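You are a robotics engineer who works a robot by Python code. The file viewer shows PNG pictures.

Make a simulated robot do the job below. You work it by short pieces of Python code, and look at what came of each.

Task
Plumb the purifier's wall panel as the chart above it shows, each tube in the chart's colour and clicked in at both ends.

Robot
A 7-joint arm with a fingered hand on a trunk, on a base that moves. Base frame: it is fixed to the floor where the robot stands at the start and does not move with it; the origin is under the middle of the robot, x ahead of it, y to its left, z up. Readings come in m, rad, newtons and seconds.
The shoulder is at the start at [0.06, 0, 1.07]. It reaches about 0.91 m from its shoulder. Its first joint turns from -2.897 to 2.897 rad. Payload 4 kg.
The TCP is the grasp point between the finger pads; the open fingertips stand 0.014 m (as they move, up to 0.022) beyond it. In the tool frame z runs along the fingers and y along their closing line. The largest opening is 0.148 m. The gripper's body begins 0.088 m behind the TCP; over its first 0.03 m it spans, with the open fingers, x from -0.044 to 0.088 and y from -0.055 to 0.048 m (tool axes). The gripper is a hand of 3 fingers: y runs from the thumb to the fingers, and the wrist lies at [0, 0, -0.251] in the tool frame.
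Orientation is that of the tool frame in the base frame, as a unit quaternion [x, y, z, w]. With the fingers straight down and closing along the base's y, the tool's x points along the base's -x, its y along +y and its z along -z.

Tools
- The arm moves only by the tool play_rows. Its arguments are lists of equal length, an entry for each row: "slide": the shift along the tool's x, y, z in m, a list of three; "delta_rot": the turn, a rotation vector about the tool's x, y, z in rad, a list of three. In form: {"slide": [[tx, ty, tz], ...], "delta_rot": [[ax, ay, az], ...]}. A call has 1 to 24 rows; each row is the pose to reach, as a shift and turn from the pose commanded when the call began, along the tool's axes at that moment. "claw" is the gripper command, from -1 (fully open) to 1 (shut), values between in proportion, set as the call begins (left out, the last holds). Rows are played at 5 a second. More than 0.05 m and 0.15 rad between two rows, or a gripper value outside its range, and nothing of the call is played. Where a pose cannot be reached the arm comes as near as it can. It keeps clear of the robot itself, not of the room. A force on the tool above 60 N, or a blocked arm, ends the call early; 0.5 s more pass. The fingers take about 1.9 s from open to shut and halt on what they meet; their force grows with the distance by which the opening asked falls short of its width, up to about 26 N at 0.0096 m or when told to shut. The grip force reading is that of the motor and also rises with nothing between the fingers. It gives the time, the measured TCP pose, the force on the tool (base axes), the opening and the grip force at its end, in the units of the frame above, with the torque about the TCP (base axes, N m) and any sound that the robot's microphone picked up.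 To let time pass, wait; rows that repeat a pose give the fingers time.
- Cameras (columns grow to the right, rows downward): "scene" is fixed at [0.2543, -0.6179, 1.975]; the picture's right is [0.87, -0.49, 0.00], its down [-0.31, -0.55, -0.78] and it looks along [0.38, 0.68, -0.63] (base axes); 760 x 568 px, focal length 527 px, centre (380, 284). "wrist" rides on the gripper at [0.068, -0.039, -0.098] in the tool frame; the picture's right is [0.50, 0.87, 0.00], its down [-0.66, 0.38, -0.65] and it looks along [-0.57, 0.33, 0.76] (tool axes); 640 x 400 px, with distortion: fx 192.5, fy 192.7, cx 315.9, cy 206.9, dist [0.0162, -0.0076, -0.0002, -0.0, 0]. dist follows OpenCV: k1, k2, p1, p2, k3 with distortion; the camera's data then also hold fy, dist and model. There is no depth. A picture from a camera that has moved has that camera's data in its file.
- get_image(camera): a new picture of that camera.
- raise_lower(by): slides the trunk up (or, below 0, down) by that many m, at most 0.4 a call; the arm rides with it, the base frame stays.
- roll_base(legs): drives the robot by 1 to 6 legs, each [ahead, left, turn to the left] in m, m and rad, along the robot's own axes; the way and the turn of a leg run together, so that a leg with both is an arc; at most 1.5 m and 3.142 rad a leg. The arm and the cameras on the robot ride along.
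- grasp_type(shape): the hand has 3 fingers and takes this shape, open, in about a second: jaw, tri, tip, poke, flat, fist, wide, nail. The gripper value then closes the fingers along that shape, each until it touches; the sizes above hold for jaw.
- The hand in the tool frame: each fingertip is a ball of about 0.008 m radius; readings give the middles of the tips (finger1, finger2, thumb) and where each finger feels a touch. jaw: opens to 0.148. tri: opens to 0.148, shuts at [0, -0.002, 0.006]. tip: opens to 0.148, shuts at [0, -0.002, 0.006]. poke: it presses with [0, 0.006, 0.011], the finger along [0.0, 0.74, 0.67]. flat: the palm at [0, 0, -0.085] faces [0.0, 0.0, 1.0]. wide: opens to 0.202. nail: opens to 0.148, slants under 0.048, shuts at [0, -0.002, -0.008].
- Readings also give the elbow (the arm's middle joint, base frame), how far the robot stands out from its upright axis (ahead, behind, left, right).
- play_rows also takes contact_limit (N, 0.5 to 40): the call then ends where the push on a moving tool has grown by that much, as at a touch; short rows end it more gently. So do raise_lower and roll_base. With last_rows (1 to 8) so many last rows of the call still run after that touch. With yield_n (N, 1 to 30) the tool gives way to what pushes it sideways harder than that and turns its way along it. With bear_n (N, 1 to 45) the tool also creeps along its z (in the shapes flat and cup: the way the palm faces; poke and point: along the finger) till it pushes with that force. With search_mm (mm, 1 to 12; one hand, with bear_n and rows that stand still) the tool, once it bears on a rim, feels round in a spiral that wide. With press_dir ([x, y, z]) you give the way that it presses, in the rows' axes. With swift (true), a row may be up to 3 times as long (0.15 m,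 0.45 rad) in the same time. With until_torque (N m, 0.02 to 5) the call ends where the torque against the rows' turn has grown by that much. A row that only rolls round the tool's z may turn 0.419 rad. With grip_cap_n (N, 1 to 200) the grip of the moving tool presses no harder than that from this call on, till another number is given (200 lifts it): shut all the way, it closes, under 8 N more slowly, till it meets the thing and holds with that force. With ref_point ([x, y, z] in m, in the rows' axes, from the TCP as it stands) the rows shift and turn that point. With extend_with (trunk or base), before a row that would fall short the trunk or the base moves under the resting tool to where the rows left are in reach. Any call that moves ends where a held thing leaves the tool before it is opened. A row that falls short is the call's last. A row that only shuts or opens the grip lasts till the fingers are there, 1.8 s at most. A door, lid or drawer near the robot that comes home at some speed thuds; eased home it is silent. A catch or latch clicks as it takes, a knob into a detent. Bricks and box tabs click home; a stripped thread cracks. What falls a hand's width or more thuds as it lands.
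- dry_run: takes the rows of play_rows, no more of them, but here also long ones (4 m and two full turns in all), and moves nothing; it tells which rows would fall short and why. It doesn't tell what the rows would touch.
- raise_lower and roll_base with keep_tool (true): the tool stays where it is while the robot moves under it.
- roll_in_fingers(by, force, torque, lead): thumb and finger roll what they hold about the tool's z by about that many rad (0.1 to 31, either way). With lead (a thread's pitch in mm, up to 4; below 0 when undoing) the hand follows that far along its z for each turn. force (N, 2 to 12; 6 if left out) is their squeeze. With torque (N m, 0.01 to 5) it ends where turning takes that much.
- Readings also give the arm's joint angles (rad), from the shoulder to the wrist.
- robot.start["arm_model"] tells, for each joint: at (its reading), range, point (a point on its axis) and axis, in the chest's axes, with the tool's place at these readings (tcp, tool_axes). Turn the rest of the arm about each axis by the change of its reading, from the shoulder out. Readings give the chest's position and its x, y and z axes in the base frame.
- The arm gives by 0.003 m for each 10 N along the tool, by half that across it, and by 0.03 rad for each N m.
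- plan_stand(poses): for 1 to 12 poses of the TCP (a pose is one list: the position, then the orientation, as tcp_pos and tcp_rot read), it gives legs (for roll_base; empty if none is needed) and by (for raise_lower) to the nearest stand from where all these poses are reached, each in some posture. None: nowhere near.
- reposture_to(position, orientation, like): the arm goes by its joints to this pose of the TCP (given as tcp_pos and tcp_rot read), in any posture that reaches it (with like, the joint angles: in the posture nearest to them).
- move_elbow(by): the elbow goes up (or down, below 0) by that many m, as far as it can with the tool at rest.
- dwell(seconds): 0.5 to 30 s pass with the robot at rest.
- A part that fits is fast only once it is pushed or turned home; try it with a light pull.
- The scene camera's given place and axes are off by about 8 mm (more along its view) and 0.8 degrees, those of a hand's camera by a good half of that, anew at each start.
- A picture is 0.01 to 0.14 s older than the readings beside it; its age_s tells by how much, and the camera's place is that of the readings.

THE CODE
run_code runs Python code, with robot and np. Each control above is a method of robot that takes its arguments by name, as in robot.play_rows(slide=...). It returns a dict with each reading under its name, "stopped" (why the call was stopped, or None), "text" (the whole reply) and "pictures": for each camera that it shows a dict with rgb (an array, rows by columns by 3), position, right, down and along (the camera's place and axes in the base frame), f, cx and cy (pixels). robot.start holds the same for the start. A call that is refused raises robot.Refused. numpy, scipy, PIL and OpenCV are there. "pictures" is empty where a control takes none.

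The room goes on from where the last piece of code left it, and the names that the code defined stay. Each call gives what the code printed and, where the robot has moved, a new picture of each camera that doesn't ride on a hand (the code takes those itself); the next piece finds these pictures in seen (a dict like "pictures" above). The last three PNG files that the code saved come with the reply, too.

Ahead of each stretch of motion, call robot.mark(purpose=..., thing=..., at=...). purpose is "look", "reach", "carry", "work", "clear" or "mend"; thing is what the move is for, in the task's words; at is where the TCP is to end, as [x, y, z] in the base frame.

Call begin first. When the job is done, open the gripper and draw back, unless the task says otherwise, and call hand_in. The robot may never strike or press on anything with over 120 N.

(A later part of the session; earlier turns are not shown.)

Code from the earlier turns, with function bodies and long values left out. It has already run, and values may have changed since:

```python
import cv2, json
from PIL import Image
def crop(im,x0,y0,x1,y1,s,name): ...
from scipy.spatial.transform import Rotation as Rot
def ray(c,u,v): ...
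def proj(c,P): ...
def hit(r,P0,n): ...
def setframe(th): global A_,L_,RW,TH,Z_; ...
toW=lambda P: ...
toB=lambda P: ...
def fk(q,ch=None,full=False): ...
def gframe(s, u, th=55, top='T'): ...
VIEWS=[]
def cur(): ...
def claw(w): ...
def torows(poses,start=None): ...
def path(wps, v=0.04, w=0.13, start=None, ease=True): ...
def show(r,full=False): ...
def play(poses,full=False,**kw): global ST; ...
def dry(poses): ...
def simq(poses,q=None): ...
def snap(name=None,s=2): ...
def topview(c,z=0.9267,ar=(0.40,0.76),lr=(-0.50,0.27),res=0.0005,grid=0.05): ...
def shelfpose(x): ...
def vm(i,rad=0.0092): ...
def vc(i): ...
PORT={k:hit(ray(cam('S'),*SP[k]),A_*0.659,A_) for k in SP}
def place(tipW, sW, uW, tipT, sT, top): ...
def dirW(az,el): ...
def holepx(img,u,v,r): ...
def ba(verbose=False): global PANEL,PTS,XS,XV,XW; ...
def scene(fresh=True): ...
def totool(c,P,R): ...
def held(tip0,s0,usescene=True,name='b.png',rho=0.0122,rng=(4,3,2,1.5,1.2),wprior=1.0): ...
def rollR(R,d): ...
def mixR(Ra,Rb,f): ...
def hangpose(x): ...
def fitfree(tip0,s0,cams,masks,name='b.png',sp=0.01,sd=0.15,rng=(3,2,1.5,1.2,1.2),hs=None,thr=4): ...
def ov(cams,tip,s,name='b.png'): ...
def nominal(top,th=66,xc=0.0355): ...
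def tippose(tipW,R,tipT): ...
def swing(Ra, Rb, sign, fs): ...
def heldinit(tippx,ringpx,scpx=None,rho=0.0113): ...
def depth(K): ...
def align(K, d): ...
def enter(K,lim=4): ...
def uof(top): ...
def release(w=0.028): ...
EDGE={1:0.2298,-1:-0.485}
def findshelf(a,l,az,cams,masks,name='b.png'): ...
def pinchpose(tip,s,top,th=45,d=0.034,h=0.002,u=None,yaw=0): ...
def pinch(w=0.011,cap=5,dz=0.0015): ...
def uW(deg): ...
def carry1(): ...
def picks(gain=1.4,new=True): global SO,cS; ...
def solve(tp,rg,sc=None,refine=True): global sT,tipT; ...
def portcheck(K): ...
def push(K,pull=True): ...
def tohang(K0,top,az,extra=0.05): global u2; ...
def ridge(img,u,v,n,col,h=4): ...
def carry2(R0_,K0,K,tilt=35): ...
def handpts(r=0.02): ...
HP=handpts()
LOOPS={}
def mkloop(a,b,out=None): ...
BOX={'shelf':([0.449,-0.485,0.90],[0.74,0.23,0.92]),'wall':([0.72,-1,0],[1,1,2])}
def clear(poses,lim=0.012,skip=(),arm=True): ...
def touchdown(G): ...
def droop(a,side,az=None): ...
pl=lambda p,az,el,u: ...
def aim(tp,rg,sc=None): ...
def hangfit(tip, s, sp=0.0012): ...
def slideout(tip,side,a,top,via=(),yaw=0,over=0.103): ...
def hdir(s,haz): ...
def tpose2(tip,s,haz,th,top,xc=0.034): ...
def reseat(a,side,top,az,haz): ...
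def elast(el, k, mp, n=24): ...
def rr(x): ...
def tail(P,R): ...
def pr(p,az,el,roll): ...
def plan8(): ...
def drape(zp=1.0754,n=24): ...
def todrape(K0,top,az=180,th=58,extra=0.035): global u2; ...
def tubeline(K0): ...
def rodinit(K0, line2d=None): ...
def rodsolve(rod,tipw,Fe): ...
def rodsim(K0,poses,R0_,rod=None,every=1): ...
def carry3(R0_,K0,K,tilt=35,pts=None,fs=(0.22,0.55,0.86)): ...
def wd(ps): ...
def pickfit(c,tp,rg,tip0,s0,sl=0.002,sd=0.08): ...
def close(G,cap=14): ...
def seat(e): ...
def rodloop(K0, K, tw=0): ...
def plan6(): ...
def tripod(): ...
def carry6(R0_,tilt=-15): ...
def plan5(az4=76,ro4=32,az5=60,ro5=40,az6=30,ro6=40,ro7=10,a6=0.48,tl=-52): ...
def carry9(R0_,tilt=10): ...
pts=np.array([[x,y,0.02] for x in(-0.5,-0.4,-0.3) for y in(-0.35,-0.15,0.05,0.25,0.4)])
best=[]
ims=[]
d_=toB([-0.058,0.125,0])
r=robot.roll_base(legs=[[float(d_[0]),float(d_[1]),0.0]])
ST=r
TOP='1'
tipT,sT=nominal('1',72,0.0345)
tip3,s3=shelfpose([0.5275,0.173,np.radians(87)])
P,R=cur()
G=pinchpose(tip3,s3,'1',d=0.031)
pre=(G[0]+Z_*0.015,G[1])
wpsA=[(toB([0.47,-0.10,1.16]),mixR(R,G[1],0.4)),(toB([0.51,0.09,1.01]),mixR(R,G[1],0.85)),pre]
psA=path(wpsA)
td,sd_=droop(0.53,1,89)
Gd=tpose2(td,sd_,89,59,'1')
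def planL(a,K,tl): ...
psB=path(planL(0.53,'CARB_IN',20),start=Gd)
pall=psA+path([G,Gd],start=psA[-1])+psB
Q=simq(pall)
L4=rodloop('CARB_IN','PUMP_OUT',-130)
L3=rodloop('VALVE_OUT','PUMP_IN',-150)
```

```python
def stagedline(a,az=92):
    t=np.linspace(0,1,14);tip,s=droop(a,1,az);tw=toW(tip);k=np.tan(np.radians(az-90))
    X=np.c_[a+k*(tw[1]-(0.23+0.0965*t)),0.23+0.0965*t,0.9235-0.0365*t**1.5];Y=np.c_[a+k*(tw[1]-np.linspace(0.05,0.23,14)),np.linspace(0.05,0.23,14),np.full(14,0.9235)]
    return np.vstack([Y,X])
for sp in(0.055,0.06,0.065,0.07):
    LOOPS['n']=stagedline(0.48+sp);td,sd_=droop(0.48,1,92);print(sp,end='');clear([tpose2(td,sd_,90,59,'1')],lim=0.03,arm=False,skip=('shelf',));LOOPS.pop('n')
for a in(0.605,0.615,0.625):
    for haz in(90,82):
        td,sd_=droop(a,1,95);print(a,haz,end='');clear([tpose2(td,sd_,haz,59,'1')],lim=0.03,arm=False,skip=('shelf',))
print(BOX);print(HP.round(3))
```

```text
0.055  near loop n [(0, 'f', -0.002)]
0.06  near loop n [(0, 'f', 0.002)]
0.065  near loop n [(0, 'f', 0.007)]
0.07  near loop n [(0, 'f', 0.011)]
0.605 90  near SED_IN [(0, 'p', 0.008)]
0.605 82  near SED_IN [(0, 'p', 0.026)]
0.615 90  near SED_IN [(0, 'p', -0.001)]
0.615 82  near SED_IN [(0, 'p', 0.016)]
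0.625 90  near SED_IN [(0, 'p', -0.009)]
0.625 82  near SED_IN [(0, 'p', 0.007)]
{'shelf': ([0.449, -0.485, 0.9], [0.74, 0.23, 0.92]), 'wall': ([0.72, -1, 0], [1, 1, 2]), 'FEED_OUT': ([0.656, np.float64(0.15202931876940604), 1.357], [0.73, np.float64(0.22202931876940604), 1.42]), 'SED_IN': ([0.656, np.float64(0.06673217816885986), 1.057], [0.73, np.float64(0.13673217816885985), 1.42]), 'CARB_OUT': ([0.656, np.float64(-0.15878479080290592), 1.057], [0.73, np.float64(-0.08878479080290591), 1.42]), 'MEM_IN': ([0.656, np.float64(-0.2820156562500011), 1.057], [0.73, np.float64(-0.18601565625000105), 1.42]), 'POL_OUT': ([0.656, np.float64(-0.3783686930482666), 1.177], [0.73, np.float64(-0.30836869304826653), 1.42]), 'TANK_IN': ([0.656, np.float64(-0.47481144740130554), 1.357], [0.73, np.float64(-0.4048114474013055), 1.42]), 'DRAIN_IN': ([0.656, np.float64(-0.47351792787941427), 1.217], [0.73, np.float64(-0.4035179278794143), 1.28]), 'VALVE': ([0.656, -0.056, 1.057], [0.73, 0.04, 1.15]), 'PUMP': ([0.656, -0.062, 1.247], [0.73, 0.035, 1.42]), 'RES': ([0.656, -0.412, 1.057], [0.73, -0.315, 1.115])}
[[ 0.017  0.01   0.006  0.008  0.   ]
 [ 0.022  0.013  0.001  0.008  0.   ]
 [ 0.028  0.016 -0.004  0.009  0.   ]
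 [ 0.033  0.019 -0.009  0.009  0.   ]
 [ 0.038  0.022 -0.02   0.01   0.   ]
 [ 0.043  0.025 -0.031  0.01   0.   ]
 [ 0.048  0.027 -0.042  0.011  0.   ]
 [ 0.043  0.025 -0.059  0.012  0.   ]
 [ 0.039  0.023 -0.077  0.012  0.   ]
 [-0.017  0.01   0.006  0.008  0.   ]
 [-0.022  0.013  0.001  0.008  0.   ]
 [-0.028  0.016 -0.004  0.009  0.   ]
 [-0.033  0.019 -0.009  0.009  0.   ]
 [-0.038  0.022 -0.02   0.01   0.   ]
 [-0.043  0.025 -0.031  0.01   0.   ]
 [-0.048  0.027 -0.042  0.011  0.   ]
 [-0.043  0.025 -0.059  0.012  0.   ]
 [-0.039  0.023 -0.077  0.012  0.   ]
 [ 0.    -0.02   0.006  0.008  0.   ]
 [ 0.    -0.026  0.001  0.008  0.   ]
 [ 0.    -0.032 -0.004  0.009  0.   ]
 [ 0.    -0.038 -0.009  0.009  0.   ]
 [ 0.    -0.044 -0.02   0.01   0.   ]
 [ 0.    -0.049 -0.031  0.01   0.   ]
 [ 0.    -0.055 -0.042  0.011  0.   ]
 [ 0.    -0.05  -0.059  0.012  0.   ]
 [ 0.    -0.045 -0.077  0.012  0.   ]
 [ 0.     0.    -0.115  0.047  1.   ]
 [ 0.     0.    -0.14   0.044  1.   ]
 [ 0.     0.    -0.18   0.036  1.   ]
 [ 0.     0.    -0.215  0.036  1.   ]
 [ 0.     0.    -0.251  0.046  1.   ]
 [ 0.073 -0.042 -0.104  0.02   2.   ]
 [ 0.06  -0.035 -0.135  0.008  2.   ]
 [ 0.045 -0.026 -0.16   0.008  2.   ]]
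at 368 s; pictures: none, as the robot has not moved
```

```python
robot.mark(purpose='reach',thing='white tube',at=G[0].tolist())
r=play(path(wpsA));snap('a.png')
tip,s=findshelf(0.5275,0.173,87,[vc(-1)],[vm(-1)])
```

```text
t 371.9 stopped None | W [0.5239 0.1431 0.9538] F(W) [-0.2 -0.5  0.2] M [ 0.02  0.   -0.03] w 0.0278 gf 0.1 q [0.138, 0.829, 0.749, 1.545, 0.328, 0.897, -0.667]
    joints allow a turn about the tool's z of : [4.014, -3.316]
fit n [101] rms 0.26 sd [0.0001 0.0001 0.0033]
shelf plug [0.5278 0.1745] 87.1
at 372 s; pictures: scene, a.png, b.png
```

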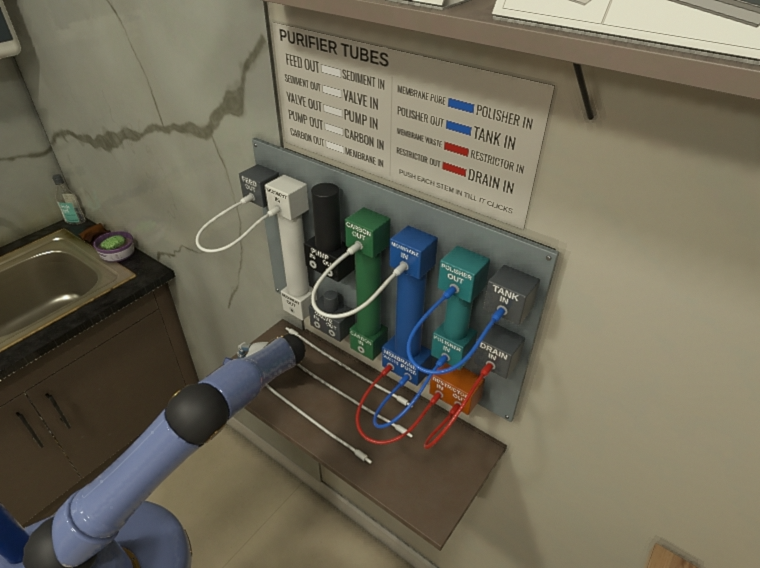

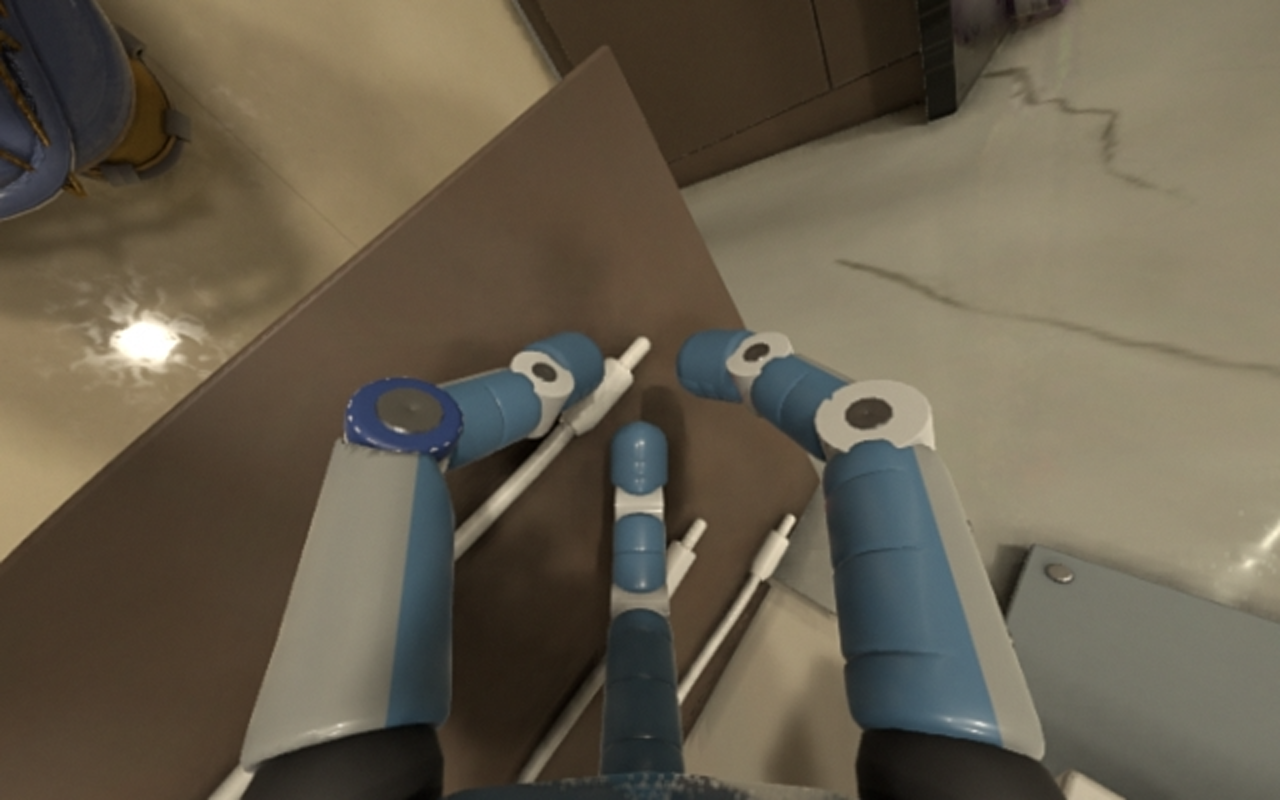

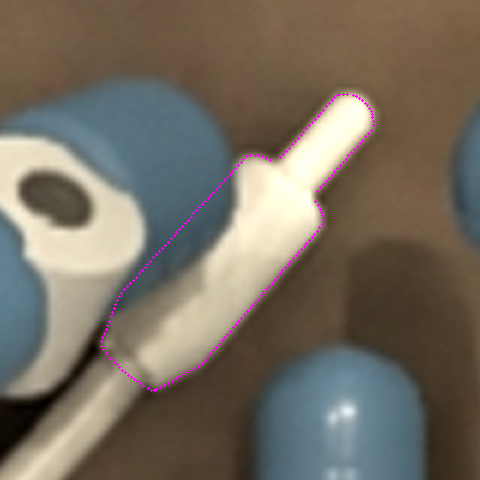

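```python
G=pinchpose(tip,s,'1',d=0.031)
robot.mark(purpose='reach',thing='white tube collar',at=G[0].tolist())
touchdown(G);pinch(0.011,cap=6,dz=0.003)
T=np.array(ST['fingertips']);print('gap',np.linalg.norm(T[1]-T[2]));crop(VIEWS[-1]['rgb'],0,0,640,400,2,'a.png')
```

```text
t 373.6 stopped stopped in row 5: the force on the tool changed by as much as was asked; the commanded pose now lies on the row's line, as far along as the tool got | W [0.5278 0.1449 0.9425] F(W) [-0.3 -1.5  2.7] M [-0.    0.04  0.01] w 0.0266 gf 0.1 q [0.131, 0.859, 0.745, 1.545, 0.325, 0.869, -0.684]
    touch : [None, None, [-0.0042, -0.0234, 0.0156]]
    joints allow a turn about the tool's z of : [4.014, -3.142]
    stopped in row 5 : the force on the tool changed by as much as was asked; the commanded pose now lies on the row's line, as far along as the tool got
tips W [[0.5288, 0.1643, 0.9533], [0.5467, 0.1403, 0.931], [0.5093, 0.1431, 0.9304]]
t 374.8 stopped None | W [0.5278 0.1457 0.9378] F(W) [-0.8 -0.1  2. ] M [ 0.04 -0.02 -0.01] w 0.0152 gf 2.6 q [0.131, 0.864, 0.745, 1.548, 0.325, 0.862, -0.688]
    touch : [None, [-0.0094, 0.0032, 0.0059], [-0.0034, -0.0107, 0.0081]]
    joints allow a turn about the tool's z of : [4.014, -3.142]
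tips [[0.009, 0.0061, 0.0022], [-0.0107, 0.0079, 0.0058], [-0.0002, -0.0139, 0.0051]] W [[0.529, 0.1549, 0.9439], [0.54, 0.1454, 0.93], [0.5159, 0.1449, 0.9291]]
gap 0.02420702377410325
at 375 s; pictures: scene, a.png
```

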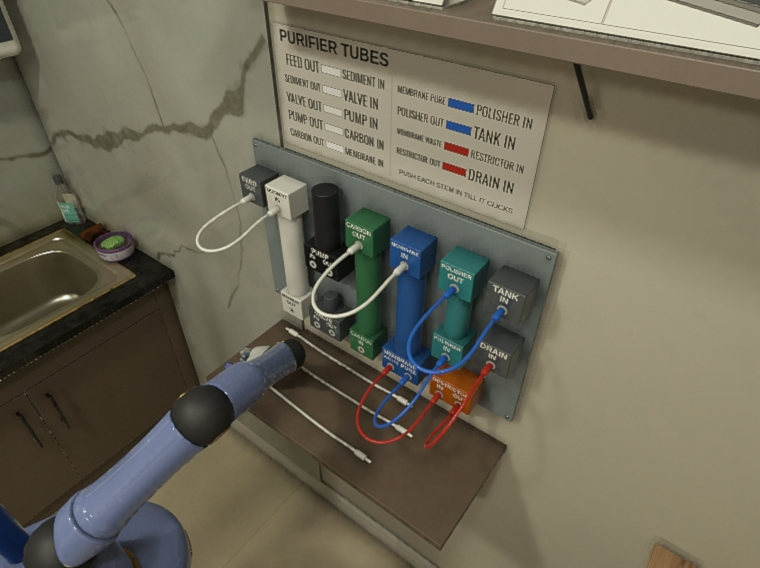

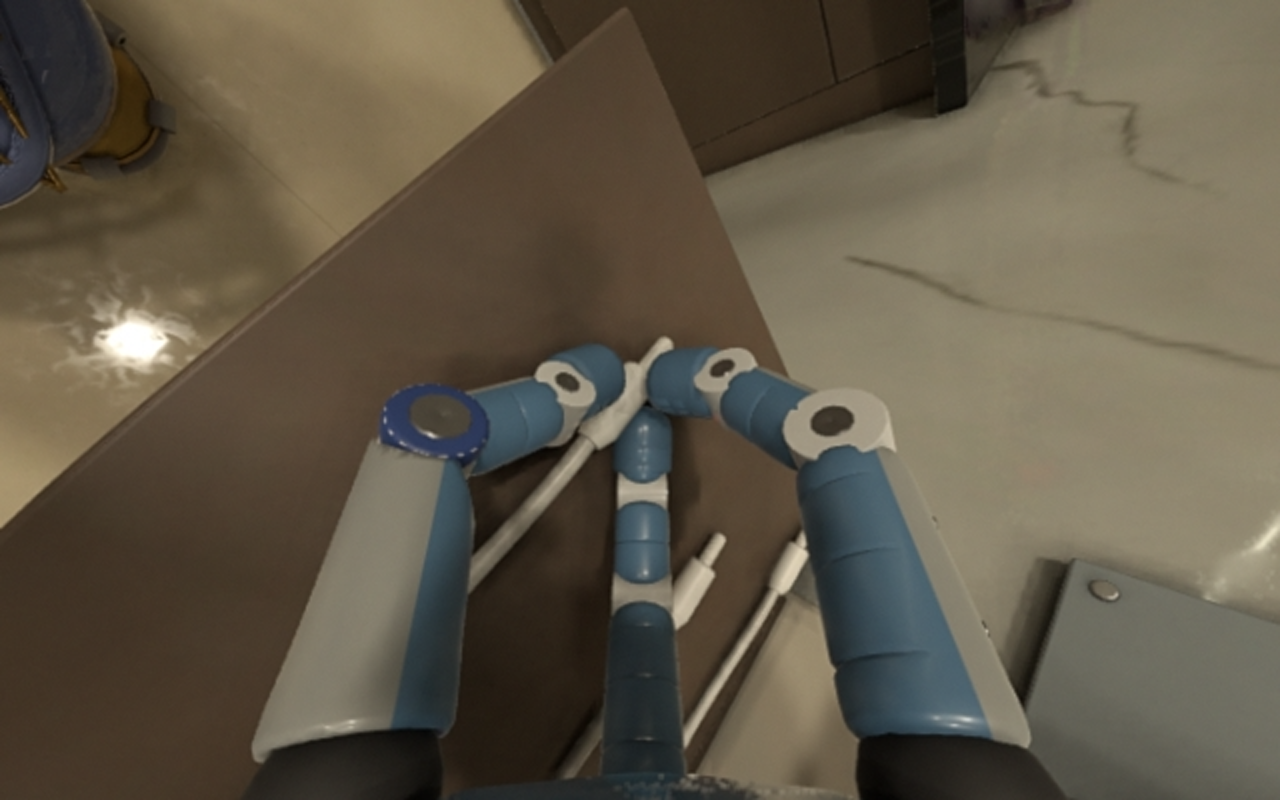

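```python
def slide2(tip,a,yaw=0,over=0.104,bend=0.5):
    P,R=cur();E=P+toB([a,EDGE[1]+over,0])-toB([*toW(tip)[:2],0]);R2=Rot.from_rotvec(Z_*np.radians(yaw)).as_matrix()@R;D=toW(E-P)
    robot.mark(purpose='carry',thing='white tube end over the shelf edge',at=E.tolist())
    wps=[(P+toB([D[0]*0.18,D[1]*0.1,0.0022]),mixR(R,R2,0.15)),(P+toB([D[0]*0.8,D[1]*bend,0.0028]),mixR(R,R2,0.75)),(E-Z_*0.001,R2)]
    ps=path(wps,v=0.035);clear(ps,skip=('shelf',));r=play(ps);print(ST['fingertips']);snap();return r
def stage():
    P,R=cur();robot.mark(purpose='clear',thing='white tube end at the shelf edge',at=(P-Z_*0.012).tolist())
    return play([(P-Z_*d-L_*d*0.25,R) for d in(0.006,0.012,0.012)],claw=claw(0.027))
tip7,s7=shelfpose([0.621,0.142,np.radians(90)]);t_,s_=findshelf(0.621,0.142,90,[vc(-1),vc(-2)],[vm(-1),vm(-2)],'c.png');tip7,s7=t_,s_
r=slide2(tip,0.474,yaw=4)
if not r['stopped']:
    stage();P,R=cur();G=pinchpose(tip7,s7,'1',d=0.031,yaw=-10)
    ps=path([(P+Z_*0.035-L_*0.005,R),(toB([0.56,0.18,0.975]),mixR(R,G[1],0.7)),(G[0]+Z_*0.015,G[1])],v=0.035);clear(ps)
    robot.mark(purpose='reach',thing='second white tube',at=G[0].tolist())
    r=play(ps);snap('a.png');tip,s=findshelf(*toW(tip7)[:2],90,[vc(-1)],[vm(-1)])
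else:crop(VIEWS[-1]['rgb'],0,0,640,400,2,'a.png')
```

```text
fit n [82, 75] rms 0.56 sd [0.0002 0.0001 0.0071]
shelf plug [0.6226 0.1401] 91.2
  all clear
t 376.6 stopped None | W [0.4751 0.3061 0.9378] F(W) [-0.8  0.4 -0.4] M [ 0.02  0.01 -0.02] w 0.0156 gf 3.0 q [-0.138, 0.827, 0.784, 1.651, 0.36, 0.642, -0.545]
    touch : [None, [-0.0088, 0.0016, 0.0064], [-0.0048, -0.0106, 0.0065]]
    joints allow a turn about the tool's z of : [4.014, -3.491]
[[0.0098, 0.0063, 0.0037], [-0.0117, 0.0073, 0.0059], [-0.0002, -0.0139, 0.0051]]
t 377.6 stopped None | W [0.4732 0.3025 0.9246] F(W) [-0.2  0.3  0. ] M [-0.02 -0.04  0.  ] w 0.025 gf 0.1 q [-0.129, 0.85, 0.785, 1.665, 0.358, 0.62, -0.569]
    joints allow a turn about the tool's z of : [4.014, -3.491]
  near VALVE [(8, 'p', 0.01), (9, 'p', 0.003)]
t 380.3 stopped None | W [0.6242 0.1108 0.9546] F(W) [0.  0.3 0.6] M [-0.01  0.01  0.01] w 0.0256 gf 0.0 q [-0.007, 1.033, 0.639, 1.056, 0.276, 1.086, -0.546]
    joints allow a turn about the tool's z of : [3.84, -2.967]
fit n [96] rms 0.3 sd [0.0001 0.0001 0.0037]
shelf plug [0.6212 0.1404] 89.7
at 380 s; pictures: scene, c.png, a.png, b.png
```

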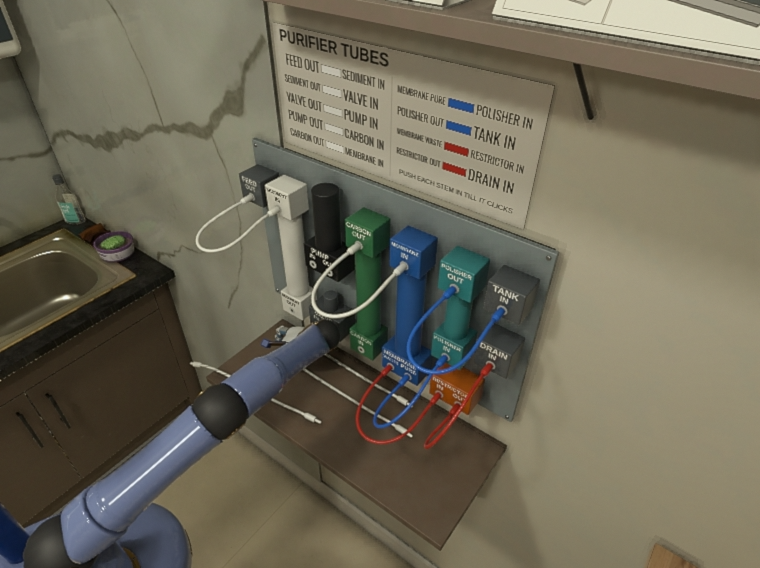

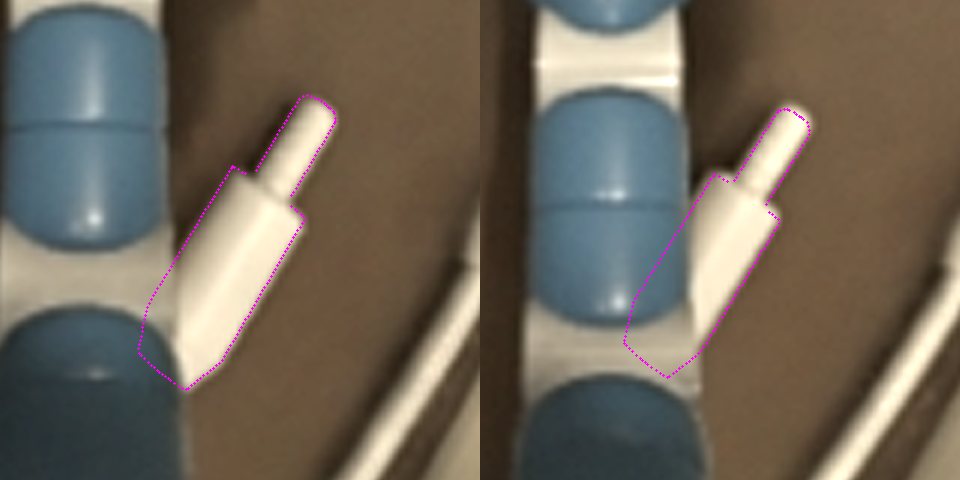

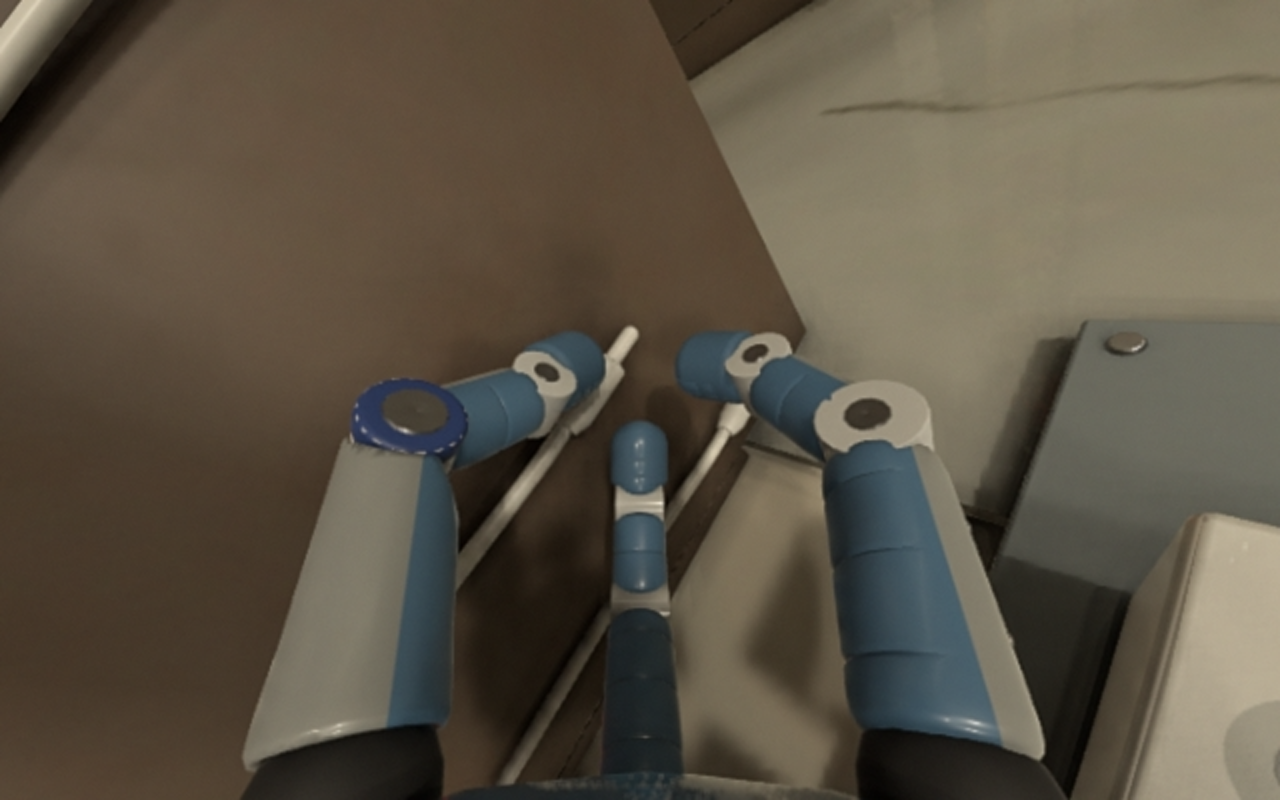

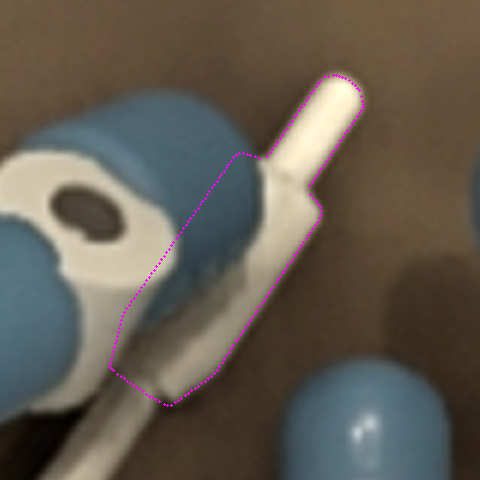

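```python
G=pinchpose(tip,s,'1',d=0.031,yaw=-11);clear([G],skip=('shelf',))
robot.mark(purpose='reach',thing='second white tube collar',at=G[0].tolist())
touchdown(G);pinch(0.011,cap=6,dz=0.003)
T=np.array(ST['fingertips']);print('gap',np.linalg.norm(T[1]-T[2]));crop(VIEWS[-1]['rgb'],0,0,640,400,2,'a.png')
tip9,s9=findshelf(0.699,0.187,87,[vc(-1),vc(-5)],[vm(-1),vm(-5)],'c.png')
```

```text
all clear
t 381.9 stopped stopped in row 5: the force on the tool changed by as much as was asked; the commanded pose now lies on the row's line, as far along as the tool got | W [0.6205 0.1101 0.942 ] F(W) [0.5 0.7 0.6] M [-0.02  0.03  0.01] w 0.0267 gf 0.1 q [0.023, 1.012, 0.646, 1.155, 0.295, 0.984, -0.559]
    touch : [None, None, [-0.0051, -0.023, 0.0161]]
    joints allow a turn about the tool's z of : [3.84, -2.967]
    stopped in row 5 : the force on the tool changed by as much as was asked; the commanded pose now lies on the row's line, as far along as the tool got
tips W [[0.6247, 0.1289, 0.953], [0.6383, 0.1032, 0.9313], [0.6031, 0.1095, 0.9302]]
t 383.2 stopped None | W [0.6206 0.1097 0.9391] F(W) [-0.2  0.5  0.6] M [0.02 0.01 0.  ] w 0.0133 gf 5.1 q [0.023, 1.016, 0.644, 1.154, 0.293, 0.983, -0.56]
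    touch : [None, [-0.0076, 0.0006, 0.006], [-0.0029, -0.0089, 0.0063]]
    joints allow a turn about the tool's z of : [3.84, -2.967]
tips [[0.0072, 0.0048, 0.0026], [-0.0094, 0.007, 0.0052], [-0.0005, -0.014, 0.0052]] W [[0.6227, 0.1174, 0.9434], [0.6313, 0.108, 0.9322], [0.6087, 0.1105, 0.9301]]
gap 0.022808112591795052
fit n [33, 81] rms 0.47 sd [0.0002 0.0002 0.0114]
shelf plug [0.7015 0.1873] 89.8
at 383 s; pictures: scene, a.png, c.png
```

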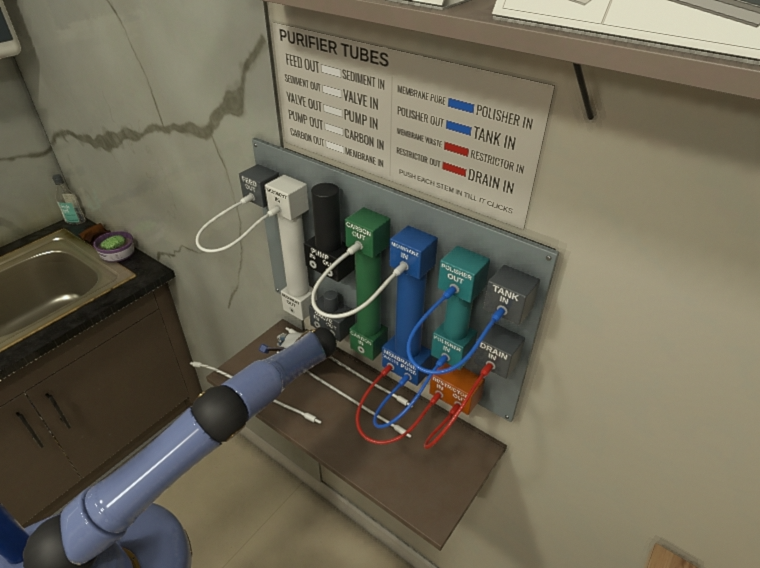

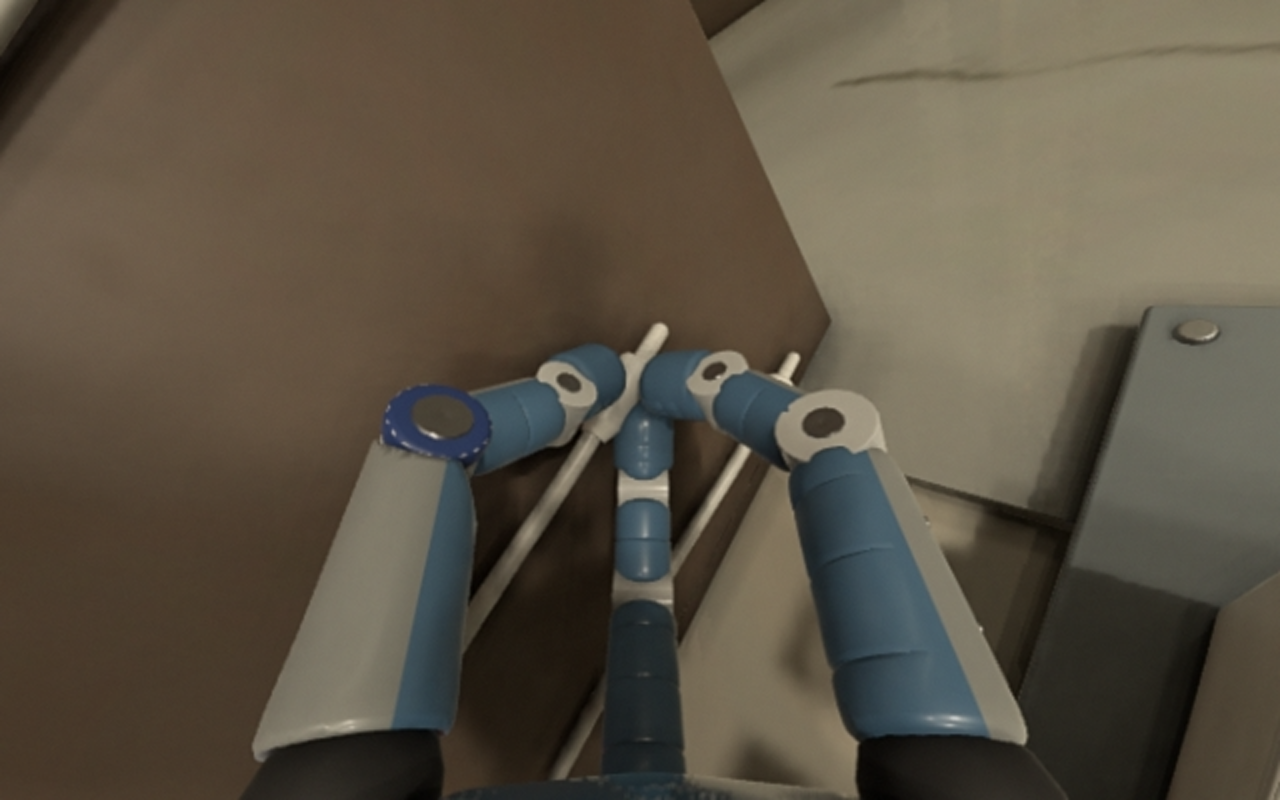

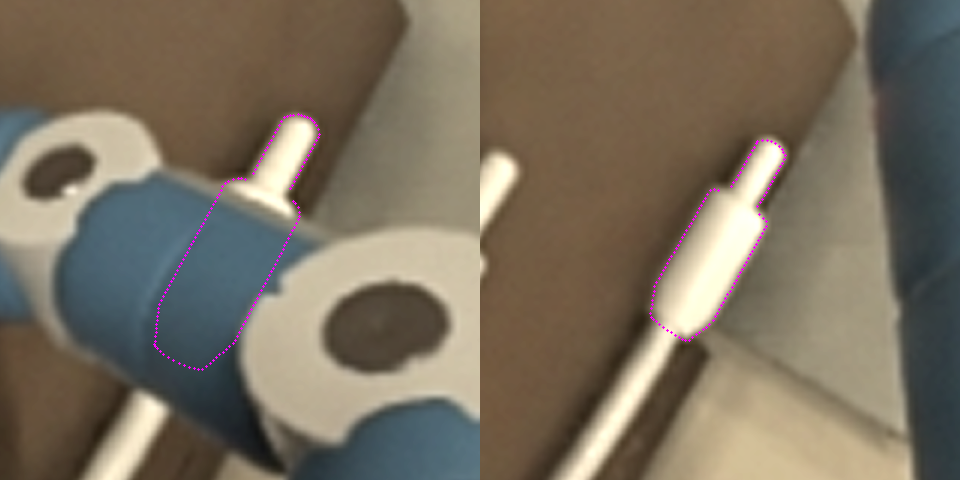

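```python
iW=len(VIEWS)-1
r=slide2(tip,0.546,yaw=13,bend=0.45)
if not r['stopped']: stage()
snap('a.png')
c=vc(iW)
for q in[(830,320),(790,400),(770,465),(700,600),(910,478),(1068,522)]:print(q,toW(hit(ray(c,q[0]/2,q[1]/2),Z_*0.92,Z_)).round(4))
c=vc(iW-1)
for q in[(805,330),(748,440),(744,452),(680,590)]:print(q,toW(hit(ray(c,q[0]/2,q[1]/2),Z_*0.92,Z_)).round(4))
cS=scene();Image.fromarray(topview(cS,lr=(-0.33,0.37),res=0.0005)).save('b.png')
```

```text
all clear
t 385.3 stopped None | W [0.5463 0.3033 0.9371] F(W) [0.2 0.6 0.4] M [ 0.02 -0.01 -0.01] w 0.0119 gf 3.5 q [-0.25, 0.974, 0.696, 1.286, 0.278, 0.84, -0.49]
    touch : [None, [-0.0095, -0.0016, 0.0073], [-0.0039, -0.0086, 0.0064]]
    joints allow a turn about the tool's z of : [3.84, -3.142]
[[0.008, 0.0041, 0.0042], [-0.0105, 0.0057, 0.006], [-0.0003, -0.0136, 0.0049]]
t 386.3 stopped None | W [0.5469 0.3009 0.9258] F(W) [ 0.2  0.2 -0.4] M [-0.01  0.    0.  ] w 0.0256 gf 0.0 q [-0.241, 0.99, 0.698, 1.299, 0.278, 0.822, -0.511]
    joints allow a turn about the tool's z of : [3.84, -3.142]
(830, 320) [0.7275 0.2294 0.92  ]
(790, 400) [0.7288 0.1748 0.92  ]
(770, 465) [0.7409 0.1389 0.92  ]
(700, 600) [0.7393 0.0576 0.92  ]
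(910, 478) [0.9842 0.2407 0.92  ]
(1068, 522) [9.2851 3.2099 0.92  ]
(805, 330) [0.7257 0.2292 0.92  ]
(748, 440) [0.73   0.1521 0.92  ]
(744, 452) [0.7323 0.1452 0.92  ]
(680, 590) [0.7426 0.0622 0.92  ]
at 386 s; pictures: scene, a.png, b.png
```

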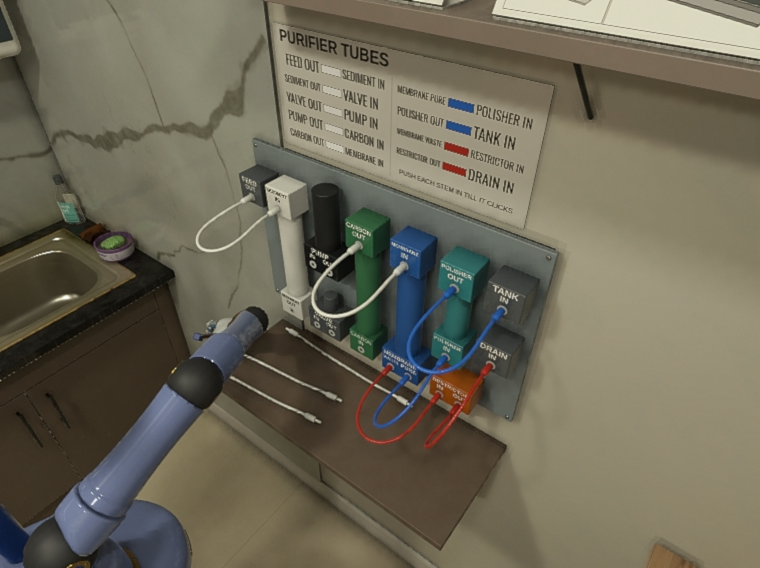

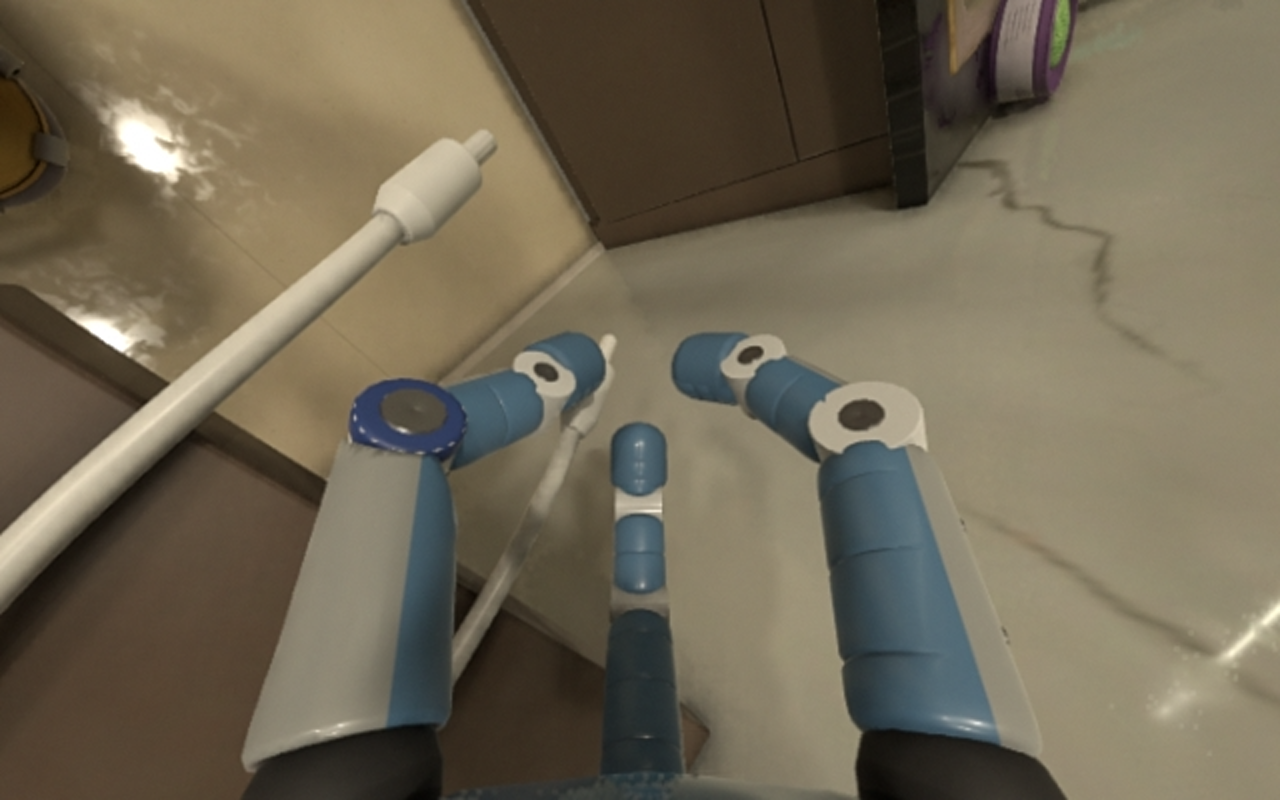

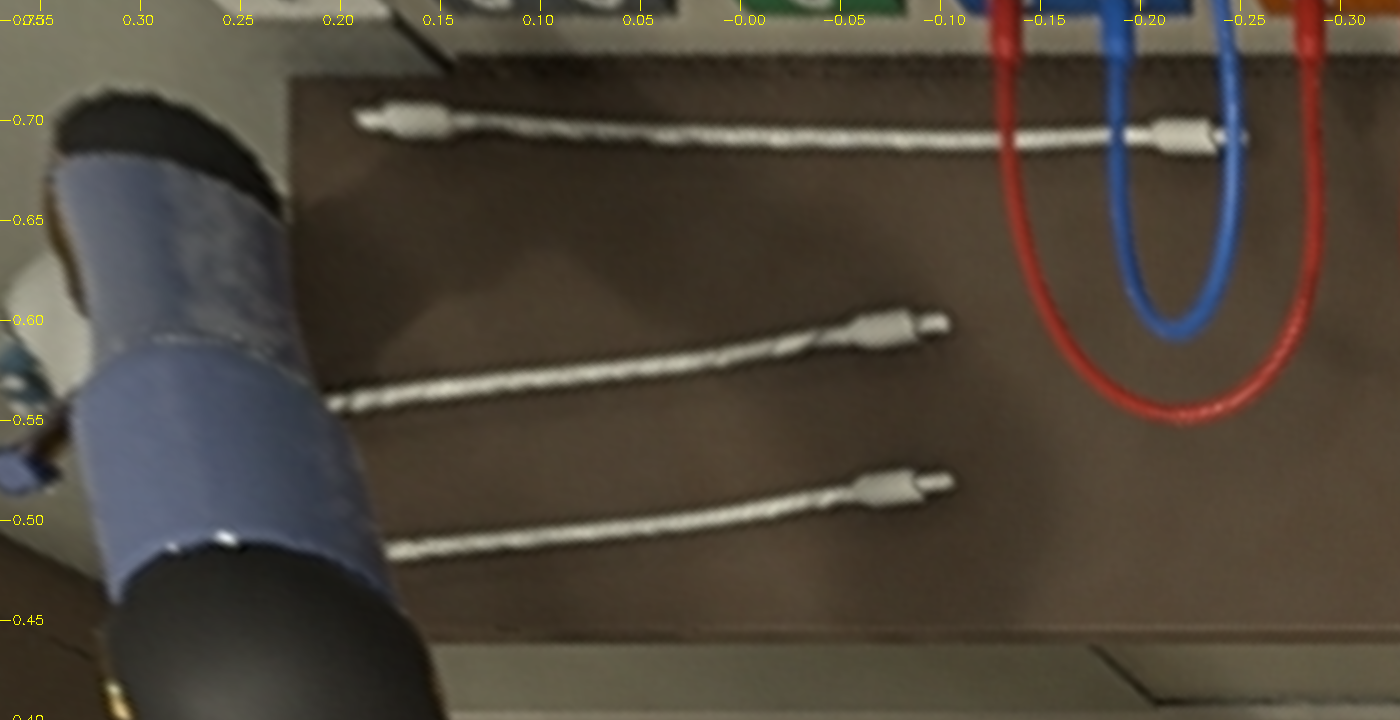

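```python
BOX['wall']=([0.736,-1,0],[1,1,2]);BOX['splash']=([0.725,0.146,0.5],[1,1,2]);BOX['plate']=([0.718,-0.49,1.02],[1,0.245,1.46])
F2T=np.array([-0.0186,0.0107,0.006])
def f2pose(a,l,z,az,el):
    R=gframe(dirW(az,0),Z_,90-el,'1');return toB([a,l,z])-R@F2T,R
def gaps(P,R):
    X=toW(P+HP[:,:3]@R.T);return {k:round(float((np.linalg.norm(np.maximum(np.maximum(np.array(BOX[k][0])-X,X-np.array(BOX[k][1])),0),axis=1)-HP[:,3]).min()),4) for k in('shelf','wall','splash','plate','SED_IN','VALVE')}
for el in(38,42,45):
    for az in(40,46,52):
        for l in(0.115,0.125):print(el,az,l,gaps(*f2pose(0.714,l,0.9315,az,el)))
```

```text
38 40 0.115 {'shelf': 0.0041, 'wall': 0.011, 'splash': 0.0013, 'plate': 0.0046, 'SED_IN': 0.0008, 'VALVE': 0.0059}
38 40 0.125 {'shelf': 0.0041, 'wall': 0.011, 'splash': -0.0, 'plate': 0.0046, 'SED_IN': 0.0008, 'VALVE': 0.0106}
38 46 0.115 {'shelf': 0.0041, 'wall': 0.0137, 'splash': 0.0037, 'plate': 0.0061, 'SED_IN': -0.0011, 'VALVE': -0.0019}
38 46 0.125 {'shelf': 0.0041, 'wall': 0.0137, 'splash': 0.0027, 'plate': 0.0061, 'SED_IN': -0.0025, 'VALVE': 0.0015}
38 52 0.115 {'shelf': 0.0041, 'wall': 0.0121, 'splash': 0.0063, 'plate': 0.0074, 'SED_IN': -0.0018, 'VALVE': -0.0082}
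38 52 0.125 {'shelf': 0.0041, 'wall': 0.0121, 'splash': 0.0054, 'plate': 0.0074, 'SED_IN': -0.0049, 'VALVE': -0.0065}
42 40 0.115 {'shelf': 0.0041, 'wall': 0.0085, 'splash': -0.0019, 'plate': 0.0012, 'SED_IN': -0.0067, 'VALVE': 0.0004}
42 40 0.125 {'shelf': 0.0041, 'wall': 0.0085, 'splash': -0.0025, 'plate': 0.0012, 'SED_IN': -0.0068, 'VALVE': 0.0065}
42 46 0.115 {'shelf': 0.0041, 'wall': 0.0114, 'splash': 0.0008, 'plate': 0.0028, 'SED_IN': -0.0095, 'VALVE': -0.0082}
42 46 0.125 {'shelf': 0.0041, 'wall': 0.0114, 'splash': 0.0004, 'plate': 0.0028, 'SED_IN': -0.0115, 'VALVE': -0.003}
42 52 0.115 {'shelf': 0.0041, 'wall': 0.012, 'splash': 0.0037, 'plate': 0.0045, 'SED_IN': -0.01, 'VALVE': -0.0158}
42 52 0.125 {'shelf': 0.0041, 'wall': 0.012, 'splash': 0.0034, 'plate': 0.0045, 'SED_IN': -0.0147, 'VALVE': -0.0119}
45 40 0.115 {'shelf': 0.004, 'wall': 0.0066, 'splash': -0.0041, 'plate': -0.0008, 'SED_IN': -0.0131, 'VALVE': -0.0025}
45 40 0.125 {'shelf': 0.004, 'wall': 0.0066, 'splash': -0.0044, 'plate': -0.0008, 'SED_IN': -0.0131, 'VALVE': 0.0048}
45 46 0.115 {'shelf': 0.004, 'wall': 0.0098, 'splash': -0.0012, 'plate': 0.0008, 'SED_IN': -0.0167, 'VALVE': -0.0115}
45 46 0.125 {'shelf': 0.004, 'wall': 0.0098, 'splash': -0.0012, 'plate': 0.0008, 'SED_IN': -0.0177, 'VALVE': -0.0048}
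45 52 0.115 {'shelf': 0.004, 'wall': 0.0118, 'splash': 0.002, 'plate': 0.0026, 'SED_IN': -0.0175, 'VALVE': -0.02}
45 52 0.125 {'shelf': 0.004, 'wall': 0.0118, 'splash': 0.0019, 'plate': 0.0026, 'SED_IN': -0.0219, 'VALVE': -0.014}
at 386 s; pictures: none, as the robot has not moved
```

```python
for el in(30,33):
    for az in(32,38,44):
        for l in(0.112,0.122):print(el,az,l,gaps(*f2pose(0.714,l,0.932,az,el)))
c=vc(iW);
for q in[(700,520),(715,495),(735,465),(680,555)]:print(q,toW(hit(ray(c,q[0]/2,q[1]/2),Z_*0.925,Z_)).round(4))
```

```text
30 32 0.112 {'shelf': 0.0034, 'wall': 0.0108, 'splash': 0.0048, 'plate': 0.0114, 'SED_IN': 0.019, 'VALVE': 0.0277}
30 32 0.122 {'shelf': 0.0034, 'wall': 0.0108, 'splash': -0.0002, 'plate': 0.0114, 'SED_IN': 0.019, 'VALVE': 0.0329}
30 38 0.112 {'shelf': 0.0034, 'wall': 0.0133, 'splash': 0.0063, 'plate': 0.0124, 'SED_IN': 0.0167, 'VALVE': 0.0216}
30 38 0.122 {'shelf': 0.0034, 'wall': 0.0133, 'splash': 0.0023, 'plate': 0.0124, 'SED_IN': 0.0167, 'VALVE': 0.0245}
30 44 0.112 {'shelf': 0.0034, 'wall': 0.0146, 'splash': 0.0082, 'plate': 0.0132, 'SED_IN': 0.0151, 'VALVE': 0.0159}
30 44 0.122 {'shelf': 0.0034, 'wall': 0.0146, 'splash': 0.0048, 'plate': 0.0132, 'SED_IN': 0.0142, 'VALVE': 0.0169}
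33 32 0.112 {'shelf': 0.0043, 'wall': 0.0096, 'splash': 0.0035, 'plate': 0.0078, 'SED_IN': 0.0129, 'VALVE': 0.0235}
33 32 0.122 {'shelf': 0.0043, 'wall': 0.0096, 'splash': -0.0014, 'plate': 0.0078, 'SED_IN': 0.0129, 'VALVE': 0.0281}
33 38 0.112 {'shelf': 0.0043, 'wall': 0.0122, 'splash': 0.0049, 'plate': 0.0091, 'SED_IN': 0.0108, 'VALVE': 0.016}
33 38 0.122 {'shelf': 0.0043, 'wall': 0.0122, 'splash': 0.0012, 'plate': 0.0091, 'SED_IN': 0.0108, 'VALVE': 0.0192}
33 44 0.112 {'shelf': 0.0043, 'wall': 0.0146, 'splash': 0.0069, 'plate': 0.0102, 'SED_IN': 0.0089, 'VALVE': 0.0094}
33 44 0.122 {'shelf': 0.0043, 'wall': 0.0146, 'splash': 0.0038, 'plate': 0.0102, 'SED_IN': 0.0084, 'VALVE': 0.0111}
(700, 520) [0.6997 0.0916 0.925 ]
(715, 495) [0.7009 0.1052 0.925 ]
(735, 465) [0.7039 0.1229 0.925 ]
(680, 555) [0.6986 0.0736 0.925 ]
at 386 s; pictures: none, as the robot has not moved
```

```python
F2T=np.array([-0.0217,0.0125,0.006])
P,R=cur();pre=f2pose(0.700,0.112,0.948,45,32)
wps=[(P+Z_*0.035-L_*0.005,R),(toB([0.61,0.19,0.975]),mixR(R,pre[1],0.65)),pre]
ps=path(wps,v=0.035);clear(ps,lim=0.015);wd(ps);r=dry(ps+[f2pose(0.715,0.112,0.932,45,32),f2pose(0.65,0.13,0.932,72,43)])
print(gaps(*f2pose(0.715,0.112,0.942,45,32)),gaps(*f2pose(0.715,0.112,0.932,45,32)))
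if 'every row' in r['text']:
    robot.mark(purpose='reach',thing='third white tube',at=f2pose(0.715,0.112,0.932,45,32)[0].tolist())
    r=play(ps[:2]);r=play(ps[2:],claw=claw(0.034));snap('a.png');P,R=cur();print(toW(P+np.array(ST['fingertips'])@R.T).round(4).tolist())
    tip9,s9=findshelf(0.701,0.187,88,[vc(-1)],[vm(-1)])
```

```text
near SED_IN [(7, 'f', 0.014), (8, 'f', 0.004), (9, 'f', 0.004)]
  near VALVE [(9, 'p', 0.009)]
wrist-shoulder min 0.515 max 0.572
12 rows; dry: every row is in reach
fingertips at the last pose, as now bent (base frame): [[0.523, 0.393, 0.956], [0.544, 0.374, 0.934], [0.507, 0.371, 0.934]]
{'shelf': 0.0155, 'wall': 0.0151, 'splash': 0.0066, 'plate': 0.008, 'SED_IN': 0.0005, 'VALVE': 0.0038} {'shelf': 0.0055, 'wall': 0.0151, 'splash': 0.0066, 'plate': 0.0114, 'SED_IN': 0.0092, 'VALVE': 0.0101}
t 387.3 stopped None | W [0.5498 0.2854 0.9655] F(W) [ 0.1  0.7 -0.1] M [-0.01  0.    0.  ] w 0.0262 gf 0.1 q [-0.195, 0.908, 0.712, 1.33, 0.304, 0.845, -0.473]
    joints allow a turn about the tool's z of : [3.84, -3.316]
t 389.4 stopped None | W [0.6868 0.1296 0.9634] F(W) [ 0.1  0.3 -0.2] M [-0.   -0.01  0.  ] w 0.0333 gf 0.0 q [0.129, 0.981, 0.826, 1.468, 0.6, 0.269, -0.496]
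    joints allow a turn about the tool's z of : [3.84, -3.84]
[[0.7011, 0.1413, 0.9813], [0.7014, 0.1131, 0.9489], [0.6706, 0.1438, 0.9493]]
fit n [109] rms 0.27 sd [0.0001 0.0001 0.0042]
shelf plug [0.7011 0.1861] 88.5
at 389 s; pictures: scene, a.png, b.png
```

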